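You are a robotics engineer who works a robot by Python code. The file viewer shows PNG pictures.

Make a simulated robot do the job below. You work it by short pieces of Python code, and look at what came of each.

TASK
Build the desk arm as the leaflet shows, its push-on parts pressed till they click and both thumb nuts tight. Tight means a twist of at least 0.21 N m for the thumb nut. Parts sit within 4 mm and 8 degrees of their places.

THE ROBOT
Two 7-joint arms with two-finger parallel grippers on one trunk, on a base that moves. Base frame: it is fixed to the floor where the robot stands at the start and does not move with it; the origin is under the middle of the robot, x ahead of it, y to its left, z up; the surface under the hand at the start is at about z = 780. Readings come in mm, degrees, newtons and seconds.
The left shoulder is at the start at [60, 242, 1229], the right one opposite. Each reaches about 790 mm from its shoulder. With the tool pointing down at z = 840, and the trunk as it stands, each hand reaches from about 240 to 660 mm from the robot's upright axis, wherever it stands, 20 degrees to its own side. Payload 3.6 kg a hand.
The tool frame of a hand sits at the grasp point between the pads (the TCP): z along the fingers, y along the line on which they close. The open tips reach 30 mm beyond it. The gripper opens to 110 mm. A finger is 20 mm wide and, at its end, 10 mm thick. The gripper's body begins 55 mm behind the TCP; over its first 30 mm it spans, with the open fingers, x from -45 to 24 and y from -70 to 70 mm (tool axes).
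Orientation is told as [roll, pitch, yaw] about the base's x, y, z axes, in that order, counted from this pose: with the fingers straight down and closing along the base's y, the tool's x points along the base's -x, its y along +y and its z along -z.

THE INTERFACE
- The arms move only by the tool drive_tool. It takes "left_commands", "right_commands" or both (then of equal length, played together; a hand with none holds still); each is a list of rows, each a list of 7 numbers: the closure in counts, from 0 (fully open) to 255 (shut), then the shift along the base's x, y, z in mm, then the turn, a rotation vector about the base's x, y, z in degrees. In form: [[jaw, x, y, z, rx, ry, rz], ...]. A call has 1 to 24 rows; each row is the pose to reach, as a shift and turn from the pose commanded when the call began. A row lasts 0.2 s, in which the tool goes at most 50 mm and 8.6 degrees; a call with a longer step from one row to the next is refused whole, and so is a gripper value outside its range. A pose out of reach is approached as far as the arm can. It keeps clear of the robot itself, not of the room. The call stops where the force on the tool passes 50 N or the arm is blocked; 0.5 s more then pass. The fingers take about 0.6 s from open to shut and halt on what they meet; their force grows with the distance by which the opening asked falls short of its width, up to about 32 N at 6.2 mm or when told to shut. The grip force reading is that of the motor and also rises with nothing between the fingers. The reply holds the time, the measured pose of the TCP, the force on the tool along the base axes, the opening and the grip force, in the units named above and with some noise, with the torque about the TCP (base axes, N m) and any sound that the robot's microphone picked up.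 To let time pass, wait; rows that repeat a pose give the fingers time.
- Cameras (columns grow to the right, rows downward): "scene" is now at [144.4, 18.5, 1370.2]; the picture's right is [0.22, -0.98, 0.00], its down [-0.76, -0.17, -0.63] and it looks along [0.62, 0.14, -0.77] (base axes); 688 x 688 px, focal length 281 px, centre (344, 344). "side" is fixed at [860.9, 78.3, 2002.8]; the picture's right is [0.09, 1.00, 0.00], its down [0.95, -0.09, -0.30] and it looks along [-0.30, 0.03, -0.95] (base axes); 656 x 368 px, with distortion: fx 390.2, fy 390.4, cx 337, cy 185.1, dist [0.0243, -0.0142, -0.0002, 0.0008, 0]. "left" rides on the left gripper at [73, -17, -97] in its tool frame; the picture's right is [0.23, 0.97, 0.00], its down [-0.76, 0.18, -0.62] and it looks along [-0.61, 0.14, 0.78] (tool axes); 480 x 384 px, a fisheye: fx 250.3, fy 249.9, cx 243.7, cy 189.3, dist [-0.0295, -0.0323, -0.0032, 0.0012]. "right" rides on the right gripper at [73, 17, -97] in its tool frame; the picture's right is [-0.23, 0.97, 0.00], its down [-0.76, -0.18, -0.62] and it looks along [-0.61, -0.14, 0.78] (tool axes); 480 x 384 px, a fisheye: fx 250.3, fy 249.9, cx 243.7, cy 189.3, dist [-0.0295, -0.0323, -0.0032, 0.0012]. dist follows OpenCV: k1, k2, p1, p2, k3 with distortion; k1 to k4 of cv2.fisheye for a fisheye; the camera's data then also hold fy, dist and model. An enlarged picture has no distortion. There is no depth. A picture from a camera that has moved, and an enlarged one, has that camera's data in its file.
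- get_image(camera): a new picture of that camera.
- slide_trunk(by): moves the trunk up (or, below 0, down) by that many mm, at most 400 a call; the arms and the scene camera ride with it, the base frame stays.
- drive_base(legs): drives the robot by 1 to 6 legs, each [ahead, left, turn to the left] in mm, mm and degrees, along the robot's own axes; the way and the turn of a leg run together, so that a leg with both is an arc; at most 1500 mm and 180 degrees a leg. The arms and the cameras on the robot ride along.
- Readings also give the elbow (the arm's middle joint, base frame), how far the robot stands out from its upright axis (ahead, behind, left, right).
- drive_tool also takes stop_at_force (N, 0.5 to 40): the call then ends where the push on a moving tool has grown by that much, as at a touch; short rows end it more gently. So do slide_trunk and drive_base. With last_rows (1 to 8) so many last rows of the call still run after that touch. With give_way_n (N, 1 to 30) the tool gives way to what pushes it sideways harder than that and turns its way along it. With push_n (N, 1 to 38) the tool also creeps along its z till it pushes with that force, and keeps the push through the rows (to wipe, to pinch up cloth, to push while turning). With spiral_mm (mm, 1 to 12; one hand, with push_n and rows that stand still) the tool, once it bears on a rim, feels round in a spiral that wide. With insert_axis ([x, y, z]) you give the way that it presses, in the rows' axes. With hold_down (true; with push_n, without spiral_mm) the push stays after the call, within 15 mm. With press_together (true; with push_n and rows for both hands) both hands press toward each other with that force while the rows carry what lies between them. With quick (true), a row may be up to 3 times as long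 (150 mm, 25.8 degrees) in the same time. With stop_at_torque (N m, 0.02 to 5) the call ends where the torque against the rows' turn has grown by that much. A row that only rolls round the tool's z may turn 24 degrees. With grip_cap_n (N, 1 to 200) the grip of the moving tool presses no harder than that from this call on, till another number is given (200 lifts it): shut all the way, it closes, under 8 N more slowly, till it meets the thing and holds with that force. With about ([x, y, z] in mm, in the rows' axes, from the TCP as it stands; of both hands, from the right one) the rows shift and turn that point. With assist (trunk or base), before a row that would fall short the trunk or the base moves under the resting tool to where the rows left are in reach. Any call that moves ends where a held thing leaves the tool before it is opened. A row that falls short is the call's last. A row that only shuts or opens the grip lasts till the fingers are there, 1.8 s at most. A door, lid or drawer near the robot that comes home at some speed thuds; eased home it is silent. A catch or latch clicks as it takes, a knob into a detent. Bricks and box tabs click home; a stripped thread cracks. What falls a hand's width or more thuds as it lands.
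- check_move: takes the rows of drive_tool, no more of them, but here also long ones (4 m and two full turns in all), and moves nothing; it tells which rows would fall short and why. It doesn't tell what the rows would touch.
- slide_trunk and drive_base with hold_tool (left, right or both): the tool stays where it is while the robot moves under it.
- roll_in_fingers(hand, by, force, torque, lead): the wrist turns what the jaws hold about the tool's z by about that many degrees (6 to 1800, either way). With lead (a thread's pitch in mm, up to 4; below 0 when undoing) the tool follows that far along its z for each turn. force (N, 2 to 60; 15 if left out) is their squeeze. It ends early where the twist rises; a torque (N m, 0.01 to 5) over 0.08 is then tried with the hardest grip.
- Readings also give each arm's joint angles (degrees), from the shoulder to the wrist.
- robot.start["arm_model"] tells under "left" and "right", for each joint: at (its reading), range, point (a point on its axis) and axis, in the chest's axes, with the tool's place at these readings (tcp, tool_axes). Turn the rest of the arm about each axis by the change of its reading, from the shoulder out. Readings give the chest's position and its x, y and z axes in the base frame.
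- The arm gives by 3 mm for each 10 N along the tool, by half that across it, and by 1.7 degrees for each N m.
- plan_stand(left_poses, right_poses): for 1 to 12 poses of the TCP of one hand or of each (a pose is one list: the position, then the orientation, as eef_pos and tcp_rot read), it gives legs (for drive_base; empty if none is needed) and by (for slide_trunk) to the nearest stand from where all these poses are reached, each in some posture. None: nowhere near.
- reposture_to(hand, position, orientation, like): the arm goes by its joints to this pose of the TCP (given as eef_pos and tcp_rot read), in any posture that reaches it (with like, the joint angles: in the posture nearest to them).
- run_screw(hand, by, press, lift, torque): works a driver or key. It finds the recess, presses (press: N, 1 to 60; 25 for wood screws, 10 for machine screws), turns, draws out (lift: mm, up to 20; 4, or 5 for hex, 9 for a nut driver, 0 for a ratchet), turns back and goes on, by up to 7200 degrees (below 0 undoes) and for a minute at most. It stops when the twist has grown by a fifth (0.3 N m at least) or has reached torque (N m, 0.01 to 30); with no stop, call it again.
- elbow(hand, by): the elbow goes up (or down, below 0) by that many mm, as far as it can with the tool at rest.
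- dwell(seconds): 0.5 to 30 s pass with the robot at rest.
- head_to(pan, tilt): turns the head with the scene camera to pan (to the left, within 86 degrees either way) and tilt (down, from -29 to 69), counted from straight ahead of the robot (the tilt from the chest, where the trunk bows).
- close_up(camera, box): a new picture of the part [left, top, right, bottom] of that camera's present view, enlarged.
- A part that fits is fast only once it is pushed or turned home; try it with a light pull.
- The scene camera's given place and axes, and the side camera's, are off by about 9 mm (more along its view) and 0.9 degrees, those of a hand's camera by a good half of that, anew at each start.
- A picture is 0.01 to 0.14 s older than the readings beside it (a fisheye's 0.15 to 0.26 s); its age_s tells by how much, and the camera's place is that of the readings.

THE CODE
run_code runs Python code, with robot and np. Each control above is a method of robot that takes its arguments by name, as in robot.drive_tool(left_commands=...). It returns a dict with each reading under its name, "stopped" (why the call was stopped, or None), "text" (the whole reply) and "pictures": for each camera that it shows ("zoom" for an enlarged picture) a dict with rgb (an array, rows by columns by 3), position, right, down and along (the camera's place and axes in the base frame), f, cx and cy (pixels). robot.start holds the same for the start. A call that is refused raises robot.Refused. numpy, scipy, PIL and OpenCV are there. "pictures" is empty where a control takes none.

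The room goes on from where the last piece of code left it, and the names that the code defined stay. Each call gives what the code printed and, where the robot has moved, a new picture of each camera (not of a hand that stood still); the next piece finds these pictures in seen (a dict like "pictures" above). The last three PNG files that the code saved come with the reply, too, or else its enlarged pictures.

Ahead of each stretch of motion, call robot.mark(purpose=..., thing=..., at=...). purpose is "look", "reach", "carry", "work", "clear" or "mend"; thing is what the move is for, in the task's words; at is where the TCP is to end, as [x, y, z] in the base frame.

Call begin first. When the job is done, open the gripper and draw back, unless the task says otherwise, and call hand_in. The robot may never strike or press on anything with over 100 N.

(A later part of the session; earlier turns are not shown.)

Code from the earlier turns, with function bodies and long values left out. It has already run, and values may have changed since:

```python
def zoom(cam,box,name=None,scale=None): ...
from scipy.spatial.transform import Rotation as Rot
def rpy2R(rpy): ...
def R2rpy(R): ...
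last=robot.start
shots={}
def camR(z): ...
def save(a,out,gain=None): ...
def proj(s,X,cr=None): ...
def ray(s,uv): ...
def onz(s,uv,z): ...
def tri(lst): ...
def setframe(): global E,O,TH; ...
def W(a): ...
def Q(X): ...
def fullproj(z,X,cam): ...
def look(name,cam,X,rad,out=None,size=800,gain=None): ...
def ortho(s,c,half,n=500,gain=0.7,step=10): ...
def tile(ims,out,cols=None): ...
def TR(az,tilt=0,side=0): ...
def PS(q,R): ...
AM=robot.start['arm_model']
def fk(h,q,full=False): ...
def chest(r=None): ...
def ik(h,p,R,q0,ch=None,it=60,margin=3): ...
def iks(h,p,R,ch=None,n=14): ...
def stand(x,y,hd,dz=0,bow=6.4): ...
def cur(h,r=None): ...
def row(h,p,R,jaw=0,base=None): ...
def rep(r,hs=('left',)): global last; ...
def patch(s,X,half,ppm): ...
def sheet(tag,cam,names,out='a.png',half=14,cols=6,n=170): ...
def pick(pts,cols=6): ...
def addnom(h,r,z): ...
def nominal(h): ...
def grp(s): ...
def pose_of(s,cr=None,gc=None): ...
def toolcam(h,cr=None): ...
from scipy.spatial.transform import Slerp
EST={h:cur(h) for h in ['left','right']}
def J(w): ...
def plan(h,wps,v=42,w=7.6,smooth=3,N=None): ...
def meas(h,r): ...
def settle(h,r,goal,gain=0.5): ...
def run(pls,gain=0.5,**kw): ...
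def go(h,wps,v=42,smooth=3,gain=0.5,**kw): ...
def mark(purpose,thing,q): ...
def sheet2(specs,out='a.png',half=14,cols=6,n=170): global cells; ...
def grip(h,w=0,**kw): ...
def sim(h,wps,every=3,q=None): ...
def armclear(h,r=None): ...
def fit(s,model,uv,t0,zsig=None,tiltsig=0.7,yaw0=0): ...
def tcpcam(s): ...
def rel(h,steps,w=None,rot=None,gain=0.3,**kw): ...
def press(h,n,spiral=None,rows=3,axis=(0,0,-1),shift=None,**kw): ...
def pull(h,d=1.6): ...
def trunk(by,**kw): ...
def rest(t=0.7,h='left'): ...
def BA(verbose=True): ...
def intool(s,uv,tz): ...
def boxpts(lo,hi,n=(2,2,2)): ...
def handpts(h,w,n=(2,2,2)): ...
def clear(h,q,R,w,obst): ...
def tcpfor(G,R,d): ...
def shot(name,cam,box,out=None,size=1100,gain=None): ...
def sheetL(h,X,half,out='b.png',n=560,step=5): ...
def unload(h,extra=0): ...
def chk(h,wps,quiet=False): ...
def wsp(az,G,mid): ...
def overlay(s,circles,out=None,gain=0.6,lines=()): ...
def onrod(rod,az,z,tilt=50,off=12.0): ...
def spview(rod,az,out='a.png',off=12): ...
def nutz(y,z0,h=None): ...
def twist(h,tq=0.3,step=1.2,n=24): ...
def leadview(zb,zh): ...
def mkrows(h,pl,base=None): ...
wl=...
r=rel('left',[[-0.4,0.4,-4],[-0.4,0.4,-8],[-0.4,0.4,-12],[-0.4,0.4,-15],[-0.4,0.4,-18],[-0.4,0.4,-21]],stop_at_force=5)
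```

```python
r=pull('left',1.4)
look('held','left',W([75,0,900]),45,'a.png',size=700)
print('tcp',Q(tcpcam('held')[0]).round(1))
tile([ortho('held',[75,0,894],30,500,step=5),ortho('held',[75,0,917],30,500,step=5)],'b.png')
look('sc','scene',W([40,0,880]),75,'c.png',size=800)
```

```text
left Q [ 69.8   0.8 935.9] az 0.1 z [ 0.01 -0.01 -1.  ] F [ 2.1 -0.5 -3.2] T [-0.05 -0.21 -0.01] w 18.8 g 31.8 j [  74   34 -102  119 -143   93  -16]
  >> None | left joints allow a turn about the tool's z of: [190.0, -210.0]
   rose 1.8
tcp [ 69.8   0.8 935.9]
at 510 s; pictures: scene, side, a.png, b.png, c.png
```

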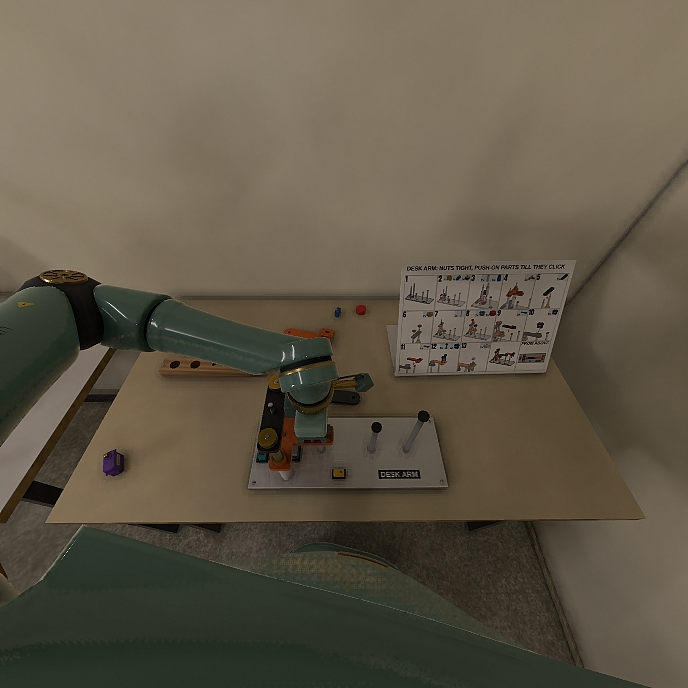

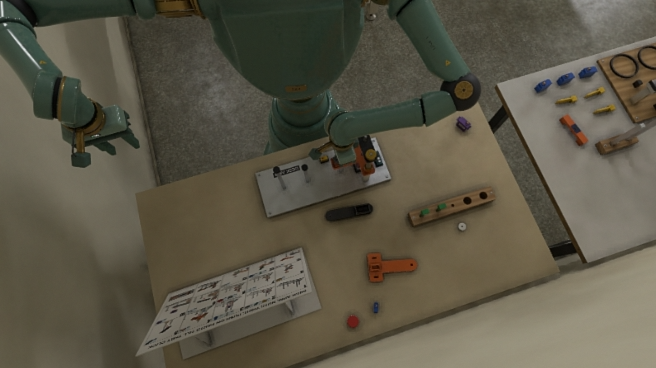

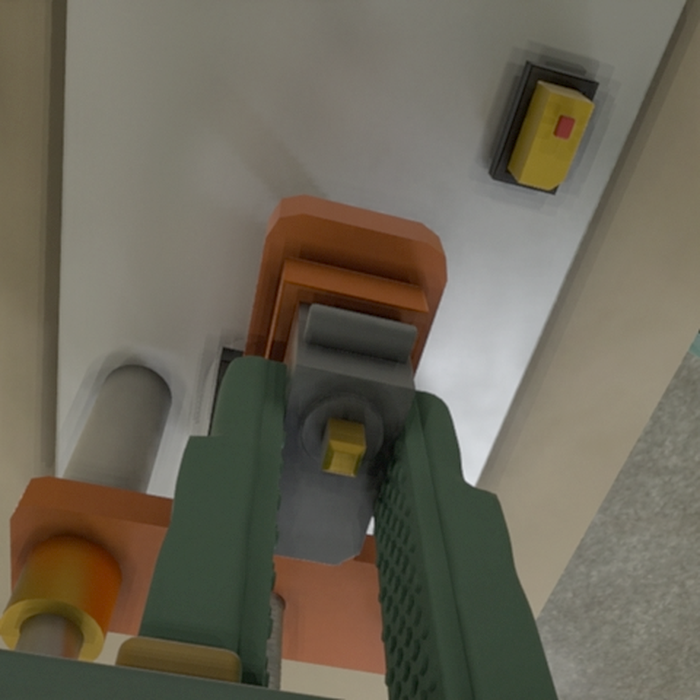

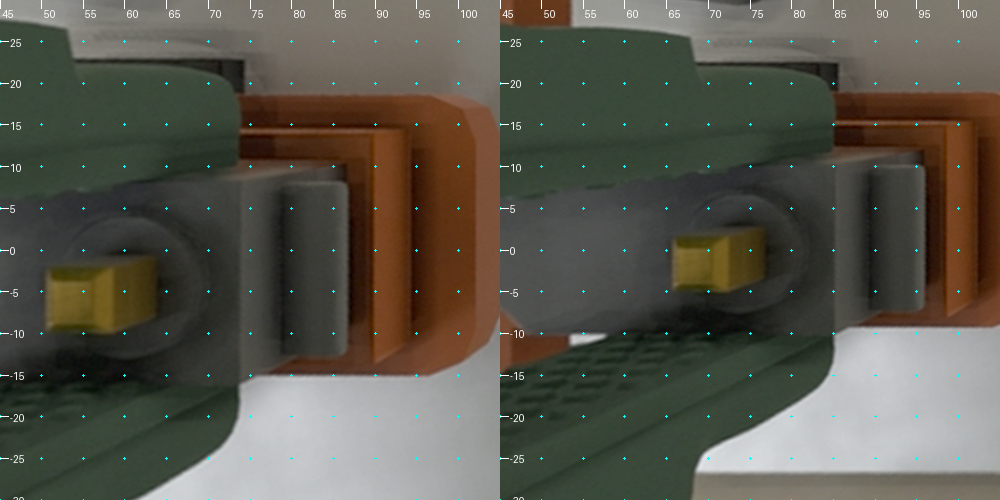

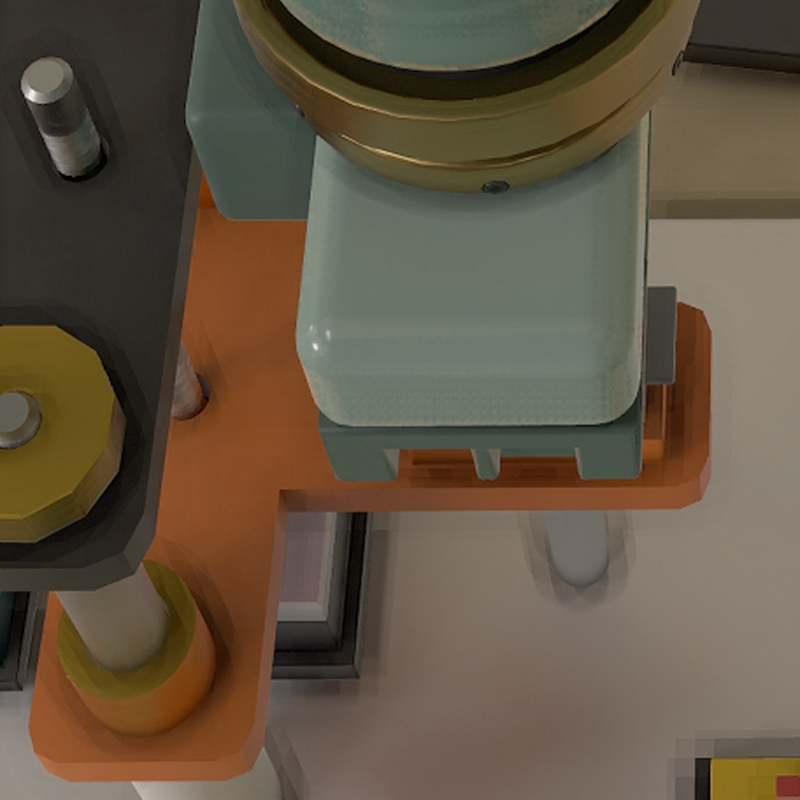

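```python
r=rel('left',[[-0.2,0,-2],[-0.3,0,-4],[-0.3,0,-5]],stop_at_force=9)
look('k1','side',W([150,450,790]),70,'a.png',size=900)
look('k2','scene',W([150,450,790]),70,'b.png',size=900)
tile([ortho('k1',[182,459,792],25,500,step=5),ortho('k2',[182,459,792],25,500,step=5)],'c.png')
```

```text
err [ 0.6 -0.8  3.2] [0.2 0.2 0. ]
left Q [ 70.1   0.  934.1] az 0.1 z [ 0. -0. -1.] F [ 1.9 -1.   6.3] T [-0.02 -0.03 -0.03] w 18.8 g 32.1 j [  74   34 -102  119 -144   93  -16]
  >> None | left joints allow a turn about the tool's z of: [190.0, -200.0]
at 511 s; pictures: scene, side, a.png, b.png, c.png
```

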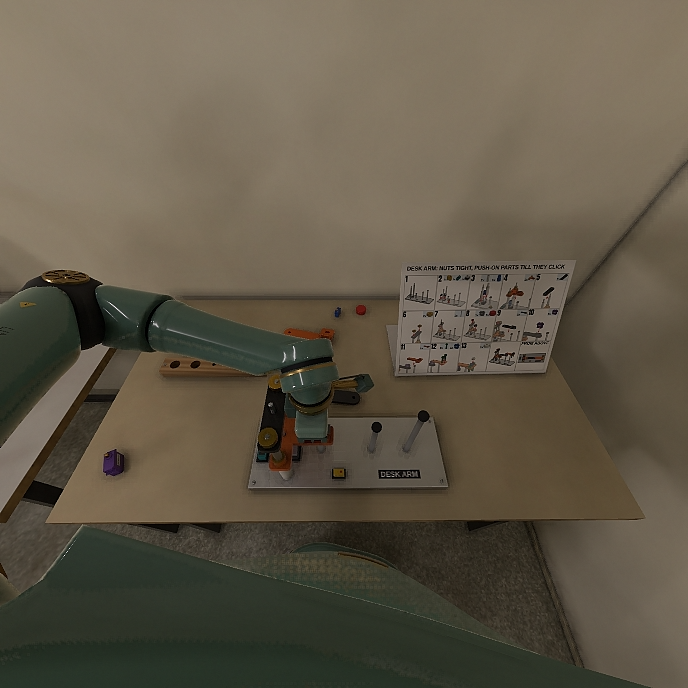

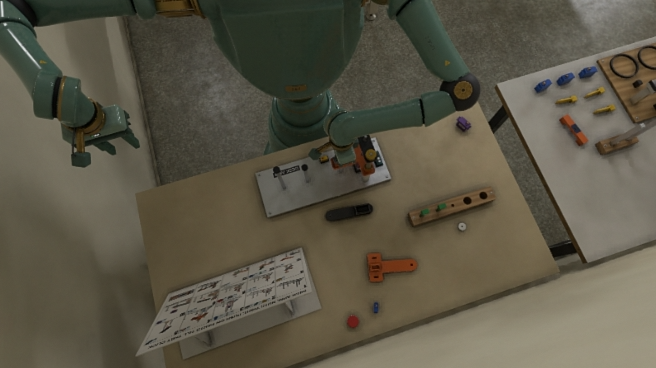

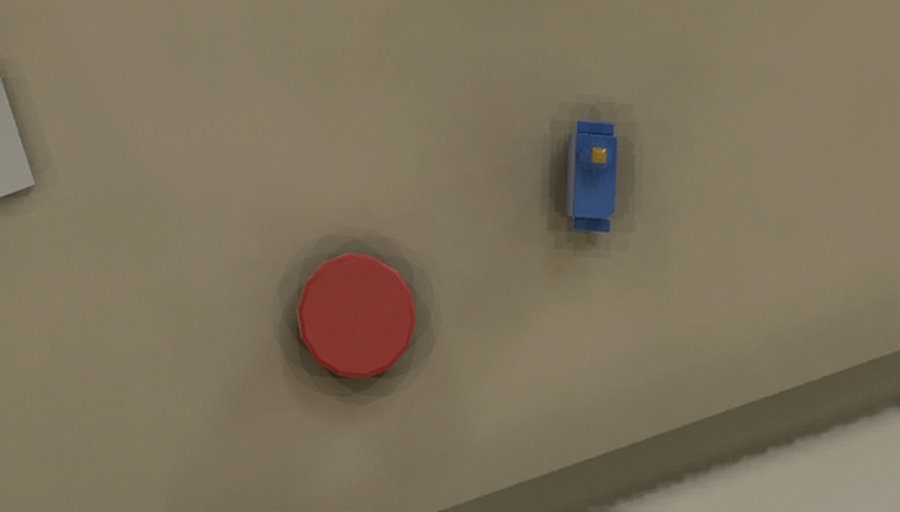

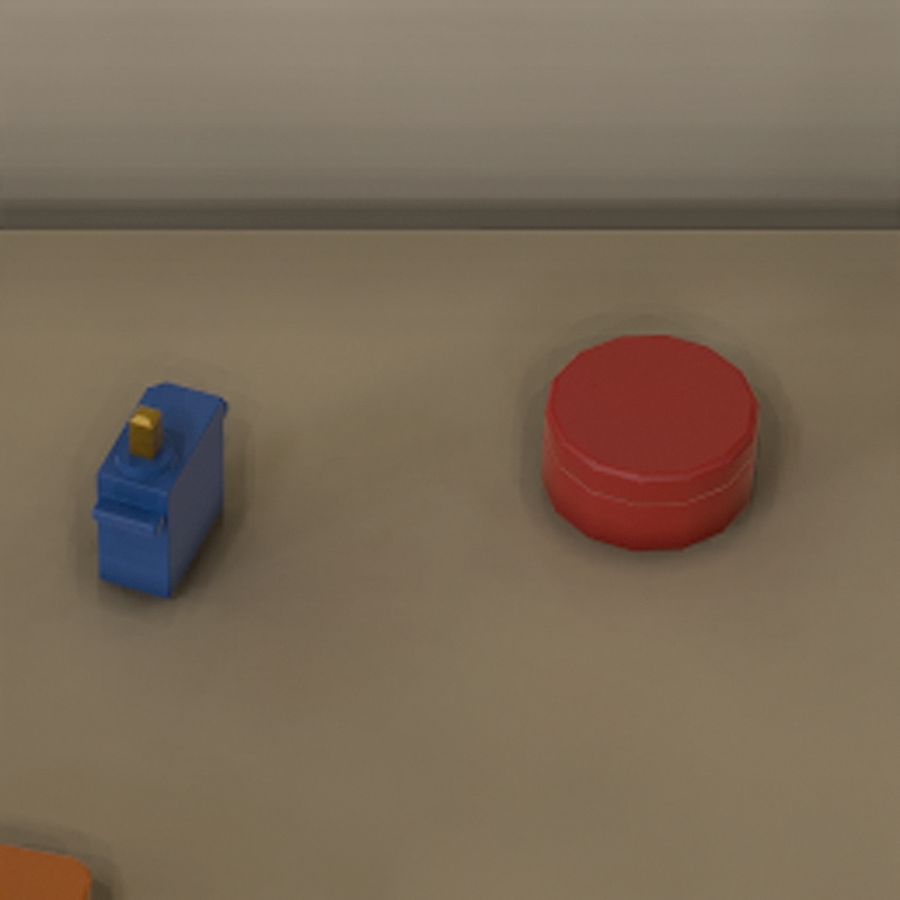

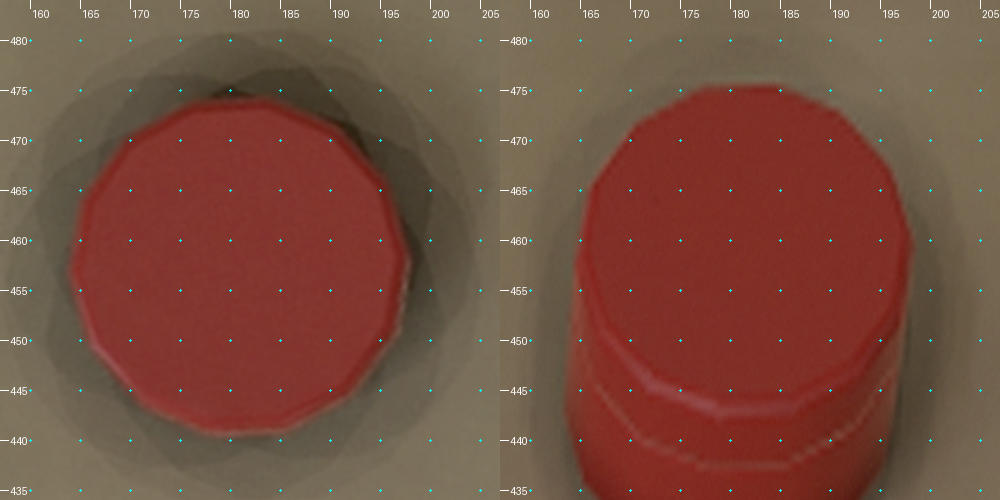

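```python
print(AM['left']['range'], AM['left']['point'], AM['left']['axis'])
print(E, W([0,0,0]))
print({k:v for k,v in last.items() if k not in('text','pictures')})
look('sd','side',W([300,0,790]),900,'a.png',size=1300)
```

```text
[[-66.0, 170.0], [-23.0, 147.0], [-147.0, 147.0], [2.0, 144.0], [-164.0, 164.0], [-164.0, 164.0], [-172.0, 172.0]] [[19.5, 173.5, 0.3], [19.5, 241.5, 0.3], [-16.1, 301.6, 62.5], [-72.4, 448.5, 216.8], [23.3, 454.4, 229.2], [216.1, 425.5, 210.5], [222.2, 425.5, 155.9]] [[0.0, -1.0, -0.0002], [0.8679, -0.0001, 0.4968], [0.3809, -0.642, -0.6654], [0.0436, 0.7313, -0.6807], [-0.9845, 0.1473, 0.0952], [-0.5696, -0.6949, 0.439], [-0.1115, -0.0005, 0.9938]]
[[ 0.22 -0.98  0.  ]
 [ 0.98  0.22  0.  ]
 [ 0.    0.    1.  ]] [425.16 201.92   0.  ]
{'stopped': None, 'time_s': 510.8, 'left_eef_pos': [440.4, 133.5, 934.1], 'left_tcp_rot': [0.2, 0.1, 102.6], 'left_contact_force': [-0.6, -2.1, 6.3], 'left_ft_torque': [-0.03, 0.01, -0.03], 'left_width': 18.8, 'left_grasp_force': 32.1, 'left_joint angles': [74.4, 33.9, -102.4, 118.6, -143.7, 93.3, -16.1], 'left_elbow': [409.5, 412.3, 1196.4], 'right_eef_pos': [478.6, -360.2, 1220.5], 'right_tcp_rot': [-0.1, 0.1, -167.6], 'right_contact_force': [0.2, 0.0, 0.0], 'right_ft_torque': [-0.01, 0.0, 0.04], 'right_width': 41.8, 'right_grasp_force': 0.1, 'right_joint angles': [141.5, 74.4, -121.9, 115.1, -114.8, 121.1, -15.4], 'right_elbow': [239.6, -513.7, 1364.3], "left joints allow a turn about the tool's z of": [190.0, -200.0], 'trunk travel left (down, up)': [-408.0, 355.0], 'robot x, y, heading': [113.3, 24.9, 0.2], 'stands out': [470.0, 303.0, 457.0, 607.0], 'chest position': [135.0, 20.7, 1295.1], 'chest axes': [[0.9977, 0.0017, -0.0679], [-0.0016, 1.0, 0.0004], [0.0679, -0.0003, 0.9977]], 'head pan, tilt': [12.5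, 50.7]}
at 511 s; pictures: a.png
```

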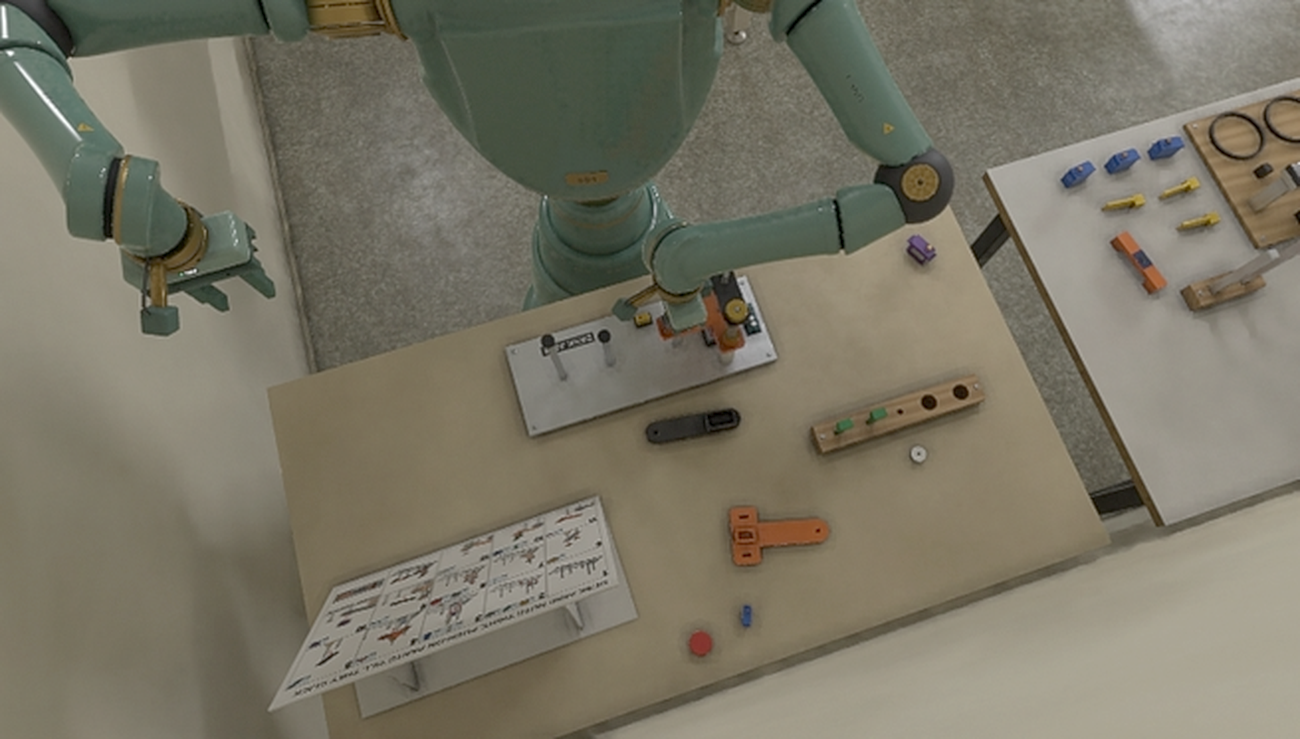

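```python
sc=shots['sd']['img'].shape; print(sc)
k=sc[1]/1300
for uv in [(250,40),(315,370),(735,38),(527,305),(1100,495),(985,255)]: print(uv,Q(onz('sd',(uv[0]*k,uv[1]*k),0)).round())
print('right elbow',Q(last['right_elbow']).round())
ax=np.array([113.3,24.9,0])
def chestat(zc,th,sh=(0,0)):
    zs=[1073,1123,1166,1231,1295,1400]; sx=[-103,-107,-109,-115,-118,-121]; sy=[-181,-201,-216,-236,-251,-266]; bow=[17,14,11,7,3.9,0]
    b=np.interp(zc,zs,bow); cR=Rot.from_euler('y',b,degrees=True).as_matrix()
    S=W([np.interp(zc,zs,sx),np.interp(zc,zs,sy),zc]); cp=S-cR@np.array(AM['left']['point'][1])
    Rz=Rot.from_euler('z',th,degrees=True).as_matrix()
    return Rz@(cp-ax)+ax+np.array([sh[0],sh[1],0])@E, Rz@cR
def tcpc(c,R): return np.array(c,float)-30*(E@R[:,2])+8*(E@R[:,0])*(1 if (E@R[:,0])[2]>0.1 else 0)
def test(name,q,R,ch):
    cp,cR=ch; S=Q(cp+cR@np.array(AM['left']['point'][1])); wr=np.array(q)-189*(E@R[:,2])
    sol=[s for s in iks('left',W(q),R,ch,24) if s[0][5]>0]
    print(name,'S',S.round(),'d %.0f'%np.linalg.norm(S-wr),len(sol),[(s[0].round().astype(int).tolist(),Q(s[1]).round().astype(int).tolist()) for s in sol[:2]])
for th,zp,zl in[(0,1073,1295),(-30,1231,1390),(-40,1295,1295)]:
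    print('--- th',th)
    for tl in(35,45):
        R=TR(67 if th==0 else 80,tl); test('pick%d'%tl,tcpc([181,457.5,782],R),R,chestat(zp,th))
        for a in(0,-30):
            R=TR(a,tl); test('place%d a%d'%(tl,a),tcpc([0,0,1006],R),R,chestat(zl,th))
```

```text
(739, 1300, 3)
(250, 40) [  923. -1608.     0.]
(315, 370) [ 925. -485.    0.]
(735, 38) [ -509. -1155.     0.]
(527, 305) [ 334. -491.    0.]
(1100, 495) [-932.  469.    0.]
(985, 255) [-936. -241.    0.]
right elbow [ 658. -336. 1364.]
--- th 0
pick35 S [-103. -181. 1073.] d 590 6 [([91, 5, -73, 36, -142, 62, 7], [-37, 116, 997]), ([80, -17, 17, 36, 141, 73, -27], [39, 74, 959])]
place35 a0 S [-118. -251. 1295.] d 272 8 [([15, 63, -26, 138, -127, 82, -48], [-371, -137, 1149]), ([20, 67, -33, 138, -124, 76, -45], [-378, -129, 1169])]
place35 a-30 S [-118. -251. 1295.] d 328 8 [([116, 60, -139, 125, -72, 47, -82], [-336, -30, 1339]), ([-63, 121, 40, 125, -71, 45, -83], [-333, -28, 1344])]
pick45 S [-103. -181. 1073.] d 565 3 [([68, -9, -8, 52, 161, 69, -17], [3, 59, 902]), ([86, 13, -72, 53, -154, 56, 22], [-80, 114, 969])]
place45 a0 S [-118. -251. 1295.] d 284 9 [([-63, 106, 33, 135, -87, 24, -45], [-385, -87, 1312]), ([-62, 106, 32, 135, -87, 23, -45], [-384, -86, 1314])]
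place45 a-30 S [-118. -251. 1295.] d 350 5 [([-59, 124, 29, 120, -41, 42, -111], [-326, -24, 1356]), ([-63, 120, 34, 120, -49, 45, -106], [-336, -31, 1341])]
--- th -30
pick35 S [ -32. -140. 1231.] d 581 5 [([47, 16, 9, 42, 160, 60, 3], [45, 80, 1022]), ([69, 39, -92, 42, -137, 43, 50], [-3, 146, 1107])]
place35 a0 S [ -51. -162. 1390.] d 266 4 [([6, 102, -77, 139, 144, 17, 74], [-279, 50, 1427]), ([-52, 20, 33, 139, -140, 87, -81], [-284, -238, 1194])]
place35 a-30 S [ -51. -162. 1390.] d 303 13 [([-37, 112, -33, 131, 20, 8, -169], [-216, 96, 1455]), ([-8, 103, -54, 131, -64, 14, -92], [-264, 64, 1432])]
pick45 S [ -32. -140. 1231.] d 567 7 [([39, 19, 1, 51, 161, 51, 17], [17, 61, 996]), ([67, 42, -95, 51, -161, 41, 76], [-22, 145, 1103])]
place45 a0 S [ -51. -162. 1390.] d 293 7 [([70, 3, 138, 133, 51, 161, 87], [113, 72, 1263]), ([69, 107, -136, 133, 59, 4, 156], [-326, -11, 1397])]
place45 a-30 S [ -51. -162. 1390.] d 335 10 [([147, 74, 142, 124, 8, 24, -169], [-237, 86, 1436]), ([-47, 113, -30, 124, 31, 29, 169], [-201, 107, 1446])]
--- th -40
pick35 S [  -7. -129. 1295.] d 597 12 [([44, 36, -37, 29, -159, 40, 31], [38, 118, 1107]), ([62, 40, -116, 29, -107, 23, 56], [54, 142, 1150])]
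place35 a0 S [  -7. -129. 1295.] d 201 0 []
place35 a-30 S [  -7. -129. 1295.] d 236 0 []
pick45 S [  -7. -129. 1295.] d 586 5 [([38, 13, 45, 39, 151, 32, -2], [86, 53, 1058]), ([59, 43, -109, 39, -158, 27, 100], [32, 144, 1146])]
place45 a0 S [  -7. -129. 1295.] d 231 0 []
place45 a-30 S [  -7. -129. 1295.] d 270 11 [([85, 18, 120, 138, 28, 140, 75], [145, 139, 1235]), ([-40, 11, 64, 138, -140, 144, -134], [-217, -183, 1069])]
at 511 s; pictures: none, as the robot has not moved
```

```python
w1=[([71,0,965],TR(0),33,30),([80,15,1005],TR(5),40),([105,140,1010],TR(45,20),50),([145,300,940],TR(80,45),52)]
chk('left',w1); q1=sim('left',w1,2)
for th in(-15,-30,-45):
    q1,e,el=ik('left',W([145,300,940]),TR(80,45),q1,chestat(1295,th)); print(th,q1.round(),round(e,4),Q(el).round())
Rk=TR(80,45); Pk=np.array([181,457.5,781.5])-30*(E@Rk[:,2])+10*(E@Rk[:,0]); print(Pk)
for P in(Pk+[-5,-30,50],Pk):
    q1,e,el=ik('left',W(P),Rk,q1,chestat(1295,-45)); print(q1.round(),round(e,4),Q(el).round())
```

```text
left 16 rows: every row is in reach
0 [ 70.   0. 942.] [  75.   34. -102.  119. -143.   94.  -16.] e0.000 [-210.   33. 1200.]
2 [ 77.  15. 988.] [  80.   34.  -98.  121. -139.   98.  -14.] e0.000 [-210.   40. 1224.]
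4 [  87.   52. 1006.] [  79.   36.  -92.  117. -139.   97.   -8.] e0.000 [-218.   37. 1224.]
6 [  96.   94. 1008.] [  76.   37.  -87.  113. -142.   93.    2.] e0.000 [-224.   32. 1213.]
8 [ 105.  137. 1006.] [  72.   36.  -83.  108. -147.   88.   12.] e0.000 [-222.   28. 1199.]
10 [117. 189. 988.] [  68.   33.  -81.   99. -157.   82.   24.] e0.000 [-203.   26. 1177.]
12 [131. 245. 964.] [  72.   26.  -90.   86. -163.   71.   45.] e0.001 [-170.   37. 1184.]
14 [143. 291. 944.] [  79.   17. -108.   72. -163.   60.   70.] e0.000 [-119.   49. 1207.]
15 [145. 300. 940.] [  79.   15. -110.   68. -163.   58.   74.] e0.000 [-107.   49. 1207.]
-15 [  99.   25. -144.   87. -161.   54.  110.] 0.0073 [ -56.  115. 1297.]
-30 [ 102.   48. -144.   98. -161.   60.  103.] 0.1083 [ -54.  161. 1305.]
-45 [ 108.   78. -144.  106. -161.   62.   90.] 0.2035 [ -75.  181. 1292.]
[178.54 443.57 809.78]
[  84.   55. -144.   69. -161.   37.  119.] 0.0561 [  36.  187. 1239.]
[  70.   45. -143.   46. -161.   24.  133.] 0.0051 [  70.  165. 1178.]
at 511 s; pictures: scene, side
```

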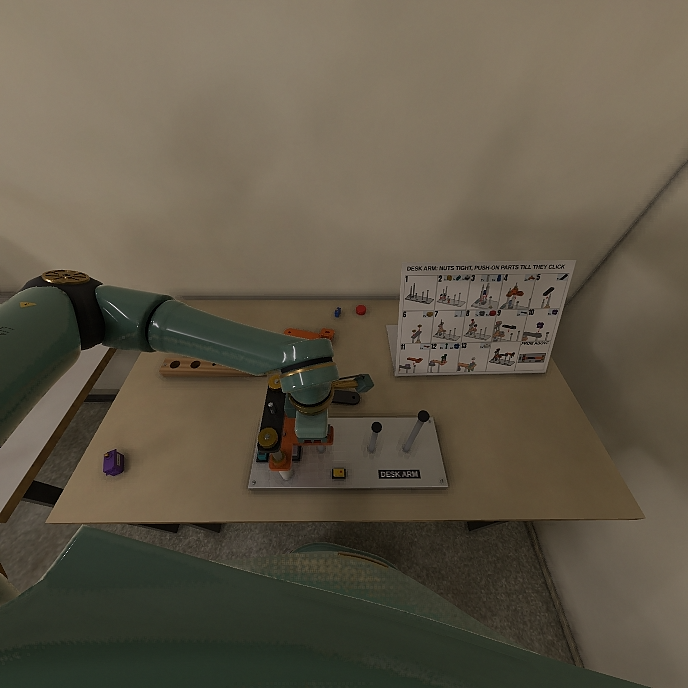

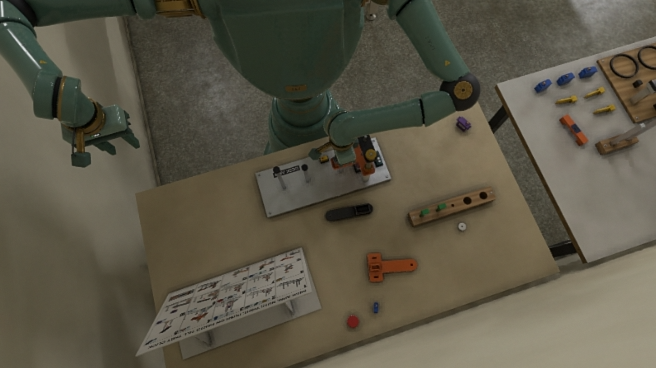

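```python
def simc(path,q,ch,n=6,pr=True):
    # path: list of (Qpos,R)
    for (a,Ra),(b,Rb) in zip(path[:-1],path[1:]):
        sl=Slerp([0,1],Rot.from_matrix([Ra,Rb]))
        for t in np.arange(1,n+1)/n:
            q,e,el=ik('left',W(np.array(a)*(1-t)+np.array(b)*t),sl(t).as_matrix(),q,ch,margin=1)
        if pr: print('  ',np.round(b),q.round(),round(e,4),Q(el).round())
    return q
q0=np.array(last['left_joint angles'])
for az,tl,th,(az1,tl1) in[(54.4,45,-45,(35,25)),(54.4,40,-50,(35,25)),(67,42,-45,(35,25)),(54.4,45,-45,(54,30))]:
    print('==',az,tl,th)
    P1=np.array([145,290,930]); R1=TR(az1,tl1)
    q=simc([([70,0,934],TR(0)),([80,15,1005],TR(3)),([105,140,1000],TR(az1/2,tl1/2)),(P1,R1)],q0,chest())
    for t in np.linspace(0,th,10): q,e,el=ik('left',W(P1),R1,q,chestat(1295,t),margin=1)
    print('   turned',q.round(),round(e,4),Q(el).round())
    Rk=TR(az,tl); Pk=np.array([181,457.5,781.5])-30*(E@Rk[:,2])+10*(E@Rk[:,0])
    q=simc([(P1,R1),(Pk+[-8,-15,45],Rk),(Pk,Rk)],q,chestat(1295,th))
```

```text
== 54.4 45 -45
   [  80   15 1005] [  82.   34.  -97.  121. -136.  101.  -17.] 0.0009 [-205.   44. 1235.]
   [ 105  140 1000] [  77.   34.  -87.   99. -131.   87.  -20.] 0.0 [-208.   38. 1215.]
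   [145 290 930] [  68.   15.  -76.   51. -127.   64.  -26.] 0.0004 [-110.   35. 1167.]
   turned [  36.   90.  -70.  104. -126.   36.   23.] 0.0002 [-135.  156. 1276.]
   [165. 431. 855.] [  31.   66.  -61.   63. -152.   15.   57.] 0.0002 [ -68.  155. 1168.]
   [173. 446. 810.] [  42.   56.  -82.   42. -134.    2.   54.] 0.0006 [ -10.  152. 1141.]
== 54.4 40 -50
   [  80   15 1005] [  82.   34.  -97.  121. -136.  101.  -17.] 0.0009 [-205.   44. 1235.]
   [ 105  140 1000] [  77.   34.  -87.   99. -131.   87.  -20.] 0.0 [-208.   38. 1215.]
   [145 290 930] [  68.   15.  -76.   51. -127.   64.  -26.] 0.0004 [-110.   35. 1167.]
   turned [  33.   97.  -74.  106. -126.   27.   33.] 0.0004 [-110.  166. 1307.]
   [166. 433. 856.] [  33.   73.  -72.   65. -141.   13.   58.] 0.0005 [ -45.  175. 1199.]
   [174. 448. 811.] [  49.   62. -103.   45. -114.   -1.   52.] 0.001 [  15.  174. 1170.]
== 67 42 -45
   [  80   15 1005] [  82.   34.  -97.  121. -136.  101.  -17.] 0.0009 [-205.   44. 1235.]
   [ 105  140 1000] [  77.   34.  -87.   99. -131.   87.  -20.] 0.0 [-208.   38. 1215.]
   [145 290 930] [  68.   15.  -76.   51. -127.   64.  -26.] 0.0004 [-110.   35. 1167.]
   turned [  36.   90.  -70.  104. -126.   36.   23.] 0.0002 [-135.  156. 1276.]
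   [168. 431. 855.] [  34.   65.  -63.   65. -159.   31.   65.] 0.0002 [ -56.  157. 1167.]
   [176. 446. 810.] [  38.   54.  -66.   45. -151.   21.   59.] 0.0003 [  -9.  146. 1131.]
== 54.4 45 -45
   [  80   15 1005] [  82.   34.  -97.  121. -136.  101.  -17.] 0.0009 [-205.   44. 1235.]
   [ 105  140 1000] [  75.   35.  -85.  102. -136.   86.   -9.] 0.0 [-215.   33. 1207.]
   [145 290 930] [  65.   18.  -75.   61. -145.   62.    6.] 0.0002 [-125.   27. 1152.]
   turned [  32.   89.  -67.  109. -154.   44.   61.] 0.0003 [-133.  156. 1271.]
   [165. 431. 855.] [  33.   67.  -66.   63. -155.   14.   63.] 0.0007 [ -66.  157. 1173.]
   [173. 446. 810.] [  43.   56.  -83.   41. -141.    1.   62.] 0.0003 [  -9.  152. 1142.]
at 511 s; pictures: none, as the robot has not moved
```

```python
P1=np.array([145,290,930]); R1=TR(40,28)
w1=[([71,0,965],TR(0),33,30),([80,15,1003],TR(3),40),([105,140,1000],TR(20,13),50),(P1,R1,54)]
if chk('left',w1):
    mark('clear','grey servo',[71,0,965])
    grip('left',33)
    mark('reach','red knob',[176,446,810])
    go('left',w1); armclear('left')
    r=robot.drive_base(legs=[[0,0,-45]],hold_tool='left')
    for h in EST: settle(h,r,None)
    rep(r,('left','right')); armclear('left'); print(r['robot x, y, heading'])
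    cp,cR=chest(r); print('shoulder',Q(cp+cR@np.array(AM['left']['point'][1])).round())
```

```text
left 12 rows: every row is in reach
   err [2.  0.  2.3] [0.1 0.2 0. ]
left Q [ 71.7   0.6 934.2] az 0.1 z [ 0. -0. -1.] F [-0.1 -1.  -0.1] T [ 0.01 -0.   -0.05] w 32.5 g 0.0 j [  74   34 -102  118 -144   93  -16]
  >> None | left joints allow a turn about the tool's z of: [190.0, -210.0]
   err [-0.5  0.7 -2.8] [0.  0.4 0.2]
left Q [144.5 290.7 927.2] az 40.2 z [ 0.35  0.3  -0.89] F [0.6 0.3 0.6] T [-0.02  0.03 -0.01] w 53.9 g 0.1 j [  67   17  -77   56 -131   60  -16]
  >> None | left joints allow a turn about the tool's z of: [160.0, -200.0]
elbow [-120.   29. 1161.] wrist [  77.  233. 1096.] forearm axis to rods [204. 148.]
left Q [132.8 291.9 926.6] az 41.0 z [ 0.35  0.31 -0.88] F [-0.5 -0.4 -0.7] T [-0.03 -0.   -0.02] w 53.9 g 0.0 j [  34   91  -69  106 -137   34   39]
right Q [ 627.3 -459.4 1220.8] az 45.9 z [ 0.  0. -1.] F [ 0.1 -0.2  0.7] T [ 0.    0.02 -0.01] w 41.8 g 0.1 j [ 142   74 -122  115 -115  121  -15]
elbow [-144.  150. 1278.] wrist [  66.  232. 1095.] forearm axis to rods [295. 209.]
[110.9, 20.9, -44.1]
shoulder [  12. -121. 1293.]
at 522 s; pictures: scene, right, left, side
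```

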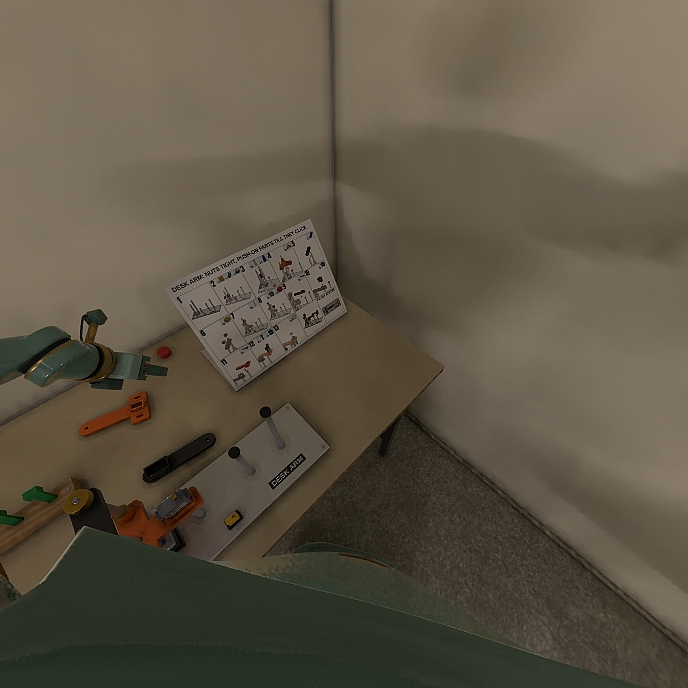

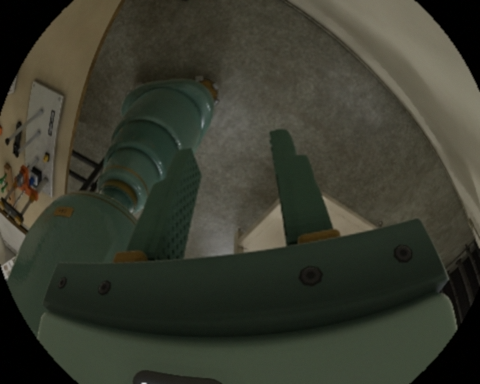

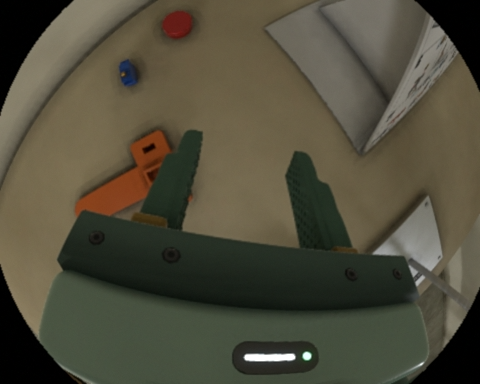

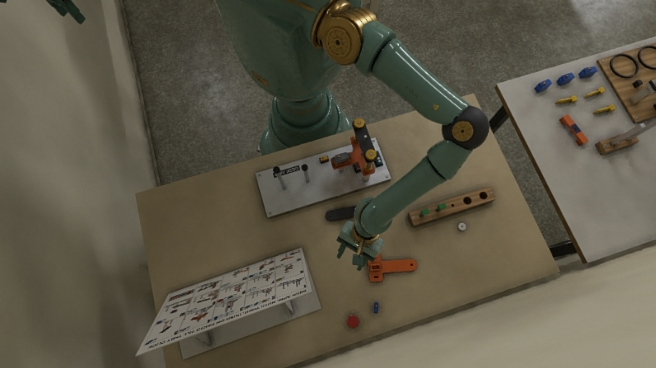

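```python
rest(0.8)
look('hk','left',W([150,450,790]),80,'a.png',size=900)
tile([ortho('hk',[182,459,793.5],25,500,step=5),ortho('hk',[100,445,802],25,500,step=5)],'b.png')
Rk=TR(70,42); Pk=np.array([181,457.5,781.5])-30*(E@Rk[:,2])+10*(E@Rk[:,0]); print(Pk)
w2=[(Pk+[-10,-25,50],Rk,54),(Pk,Rk,50)]
chk('left',w2); sim('left',w2,2)
```

```text
err [-0.1  0.1  0. ] [0. 0. 0.]
left Q [132.7 292.  926.6] az 41.0 z [ 0.35  0.31 -0.88] F [ 0.5  1.  -0.7] T [-0.01 -0.02 -0.02] w 53.9 g 0.1 j [  34   91  -69  106 -137   34   39]
[176.68 445.62 810.49]
left 8 rows: every row is in reach
0 [135. 301. 922.] [  34.   89.  -69.  104. -139.   34.   42.] e0.001 [-140.  152. 1270.]
2 [148. 349. 898.] [  34.   81.  -68.   93. -151.   35.   56.] e0.000 [-117.  158. 1233.]
4 [163. 403. 865.] [  34.   69.  -65.   75. -161.   36.   66.] e0.000 [ -78.  158. 1182.]
6 [174. 440. 822.] [  38.   56.  -65.   53. -159.   28.   64.] e0.001 [ -24.  148. 1137.]
7 [177. 446. 810.] [  39.   53.  -65.   46. -155.   25.   62.] e0.000 [  -7.  144. 1128.]
at 523 s; pictures: scene, side, a.png, b.png
```

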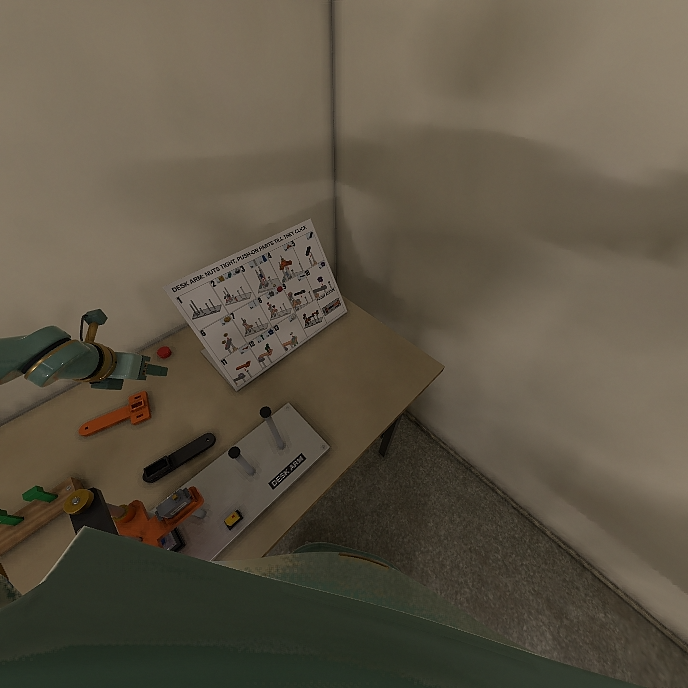

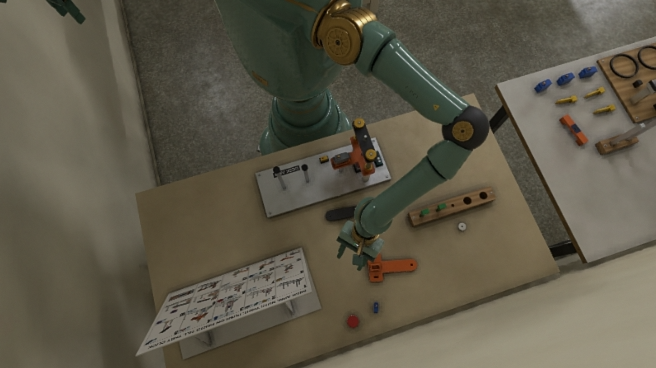

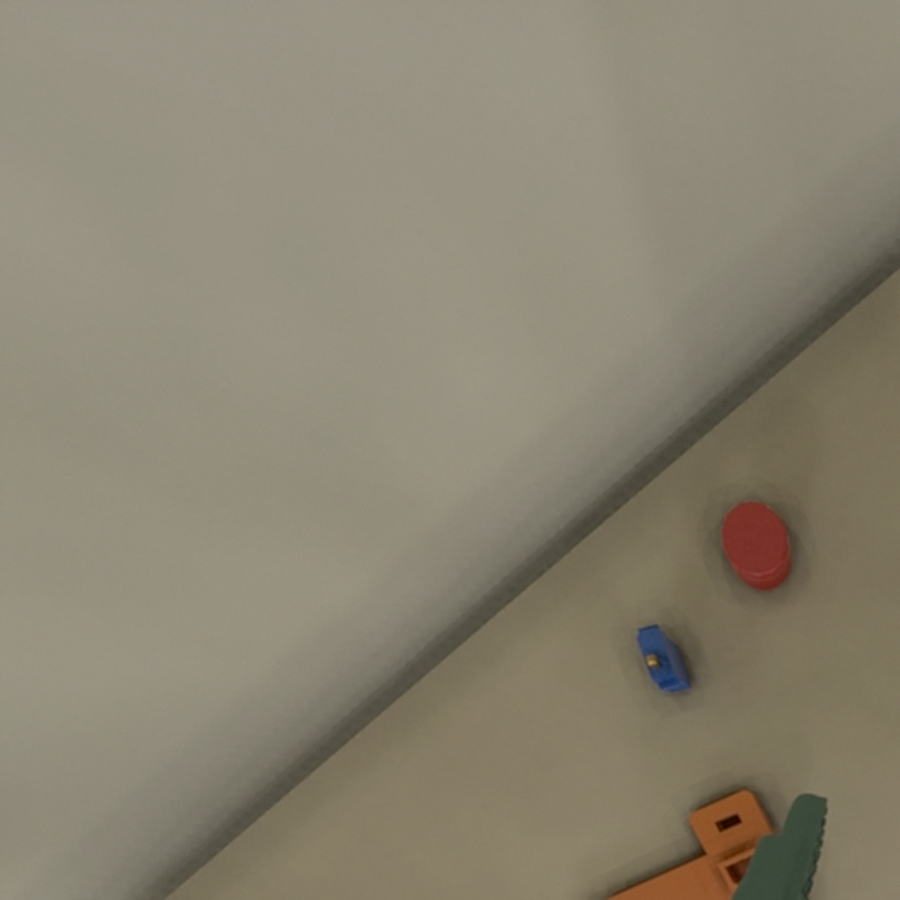

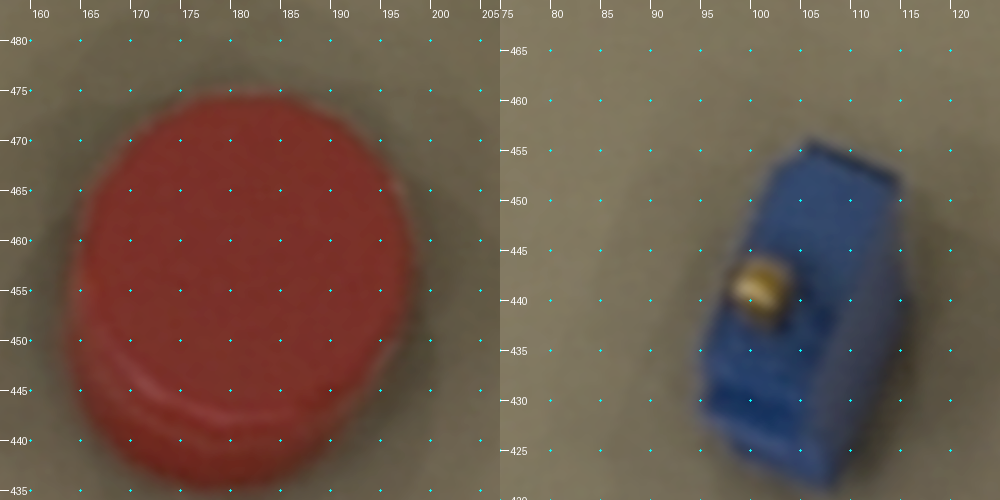

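```python
Rk=TR(68,42); Pk=np.array([181.2,458,782])-30*(E@Rk[:,2])+10*(E@Rk[:,0]); print(Pk)
w2=[(Pk+[-8,-18,45],TR(63,40),54),(Pk+[0,0,12],Rk,52,25),(Pk+[0,0,3],Rk,52,8)]
if chk('left',w2):
    go('left',w2); armclear('left'); rest(0.6)
    look('held','left',W([181,458,793]),35,'a.png',size=700); print('tcp',Q(tcpcam('held')[0]).round(1))
    look('sd','side',W([181,458,793]),50,size=700)
    tile([ortho('held',[181,458,793.5],35,600,step=5),ortho('sd',[181,458,793.5],35,600,step=5)],'b.png')
```

```text
[176.46 446.28 810.99]
left 9 rows: every row is in reach
   err [ 0.4 -1.8  1. ] [-0.2  0.  -0.2]
left Q [176.9 444.5 815. ] az 67.8 z [ 0.25  0.62 -0.74] F [-0.3 -1.   0.1] T [-0.04  0.01  0.02] w 52.0 g 0.1 j [  37   53  -61   47 -152   24   55]
  >> None | left joints allow a turn about the tool's z of: [280.0, -160.0]
elbow [ -15.  143. 1127.] wrist [129. 328. 956.] forearm axis to rods [229. 152.]
   err [ 0.2 -0.9  0.5] [-0.1  0.  -0.1]
left Q [176.9 444.5 815. ] az 67.8 z [ 0.25  0.62 -0.74] F [ 0.1 -0.4  0.5] T [ 0.02  0.03 -0.01] w 52.0 g 0.1 j [  37   53  -61   47 -152   24   55]
tcp [176.8 444.8 814.8]
at 526 s; pictures: scene, left, side, a.png, b.png
```

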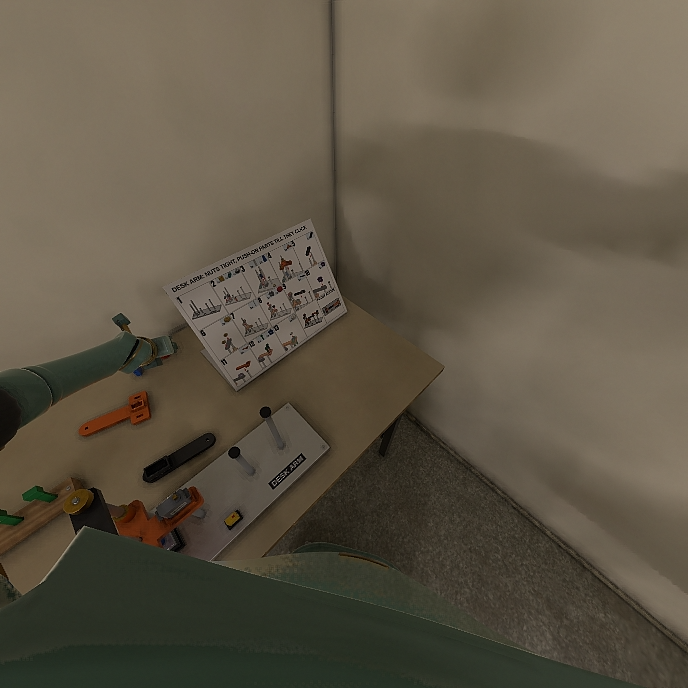

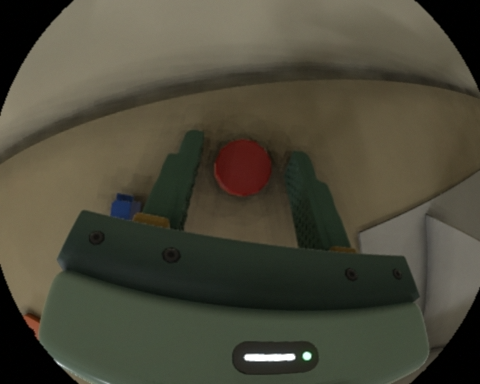

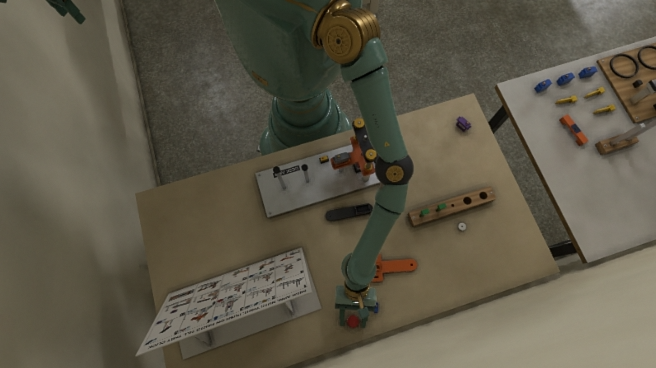

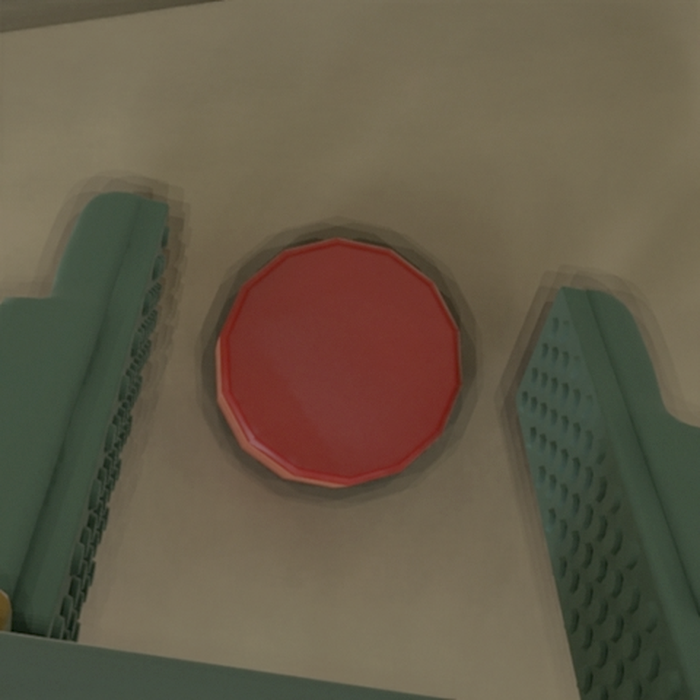

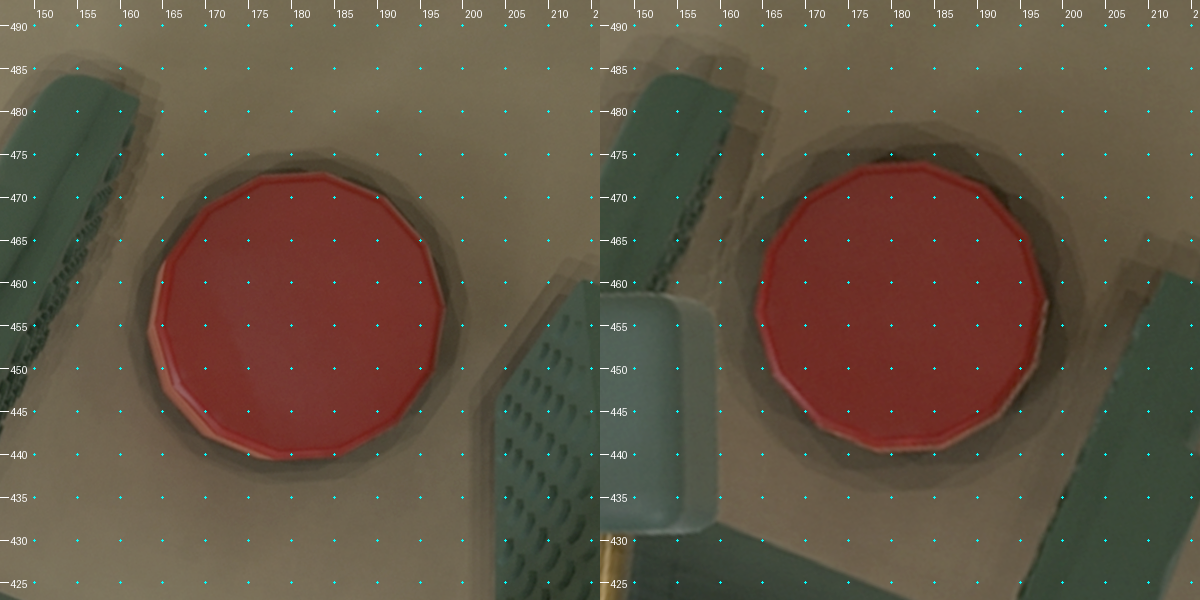

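```python
rel('left',[[-0.3,-0.2,-2.5],[-0.5,-0.2,-4.2],[-0.5,-0.2,-4.2]],w=42)
grip('left',0)
look('held','left',W([181,458,793]),35,'a.png',size=700); print('tcp',Q(tcpcam('held')[0]).round(1))
tile([ortho('held',[181,458,793.5],35,600,step=5)],'b.png')
kp,kR=EST['left']
```

```text
err [ 0.6  0.8 -0.7] [-0.  0. -0.]
left Q [176.9 445.4 809.9] az 67.8 z [ 0.25  0.62 -0.74] F [ 0.5 -0.7  0. ] T [0.   0.02 0.03] w 42.0 g 0.0 j [  37   52  -61   45 -152   23   55]
  >> None | left joints allow a turn about the tool's z of: [280.0, -160.0]
   err [ 0.8  0.9 -0.4] [-0.  0. -0.]
left Q [177.3 445.7 810. ] az 67.8 z [ 0.25  0.62 -0.74] F [0.1 0.7 0.3] T [-0.01 -0.01  0.  ] w 32.9 g 31.8 j [  37   52  -61   45 -152   23   54]
  >> None | left joints allow a turn about the tool's z of: [280.0, -160.0]
tcp [176.7 445.1 810.3]
at 528 s; pictures: scene, left, side, a.png, b.png
```

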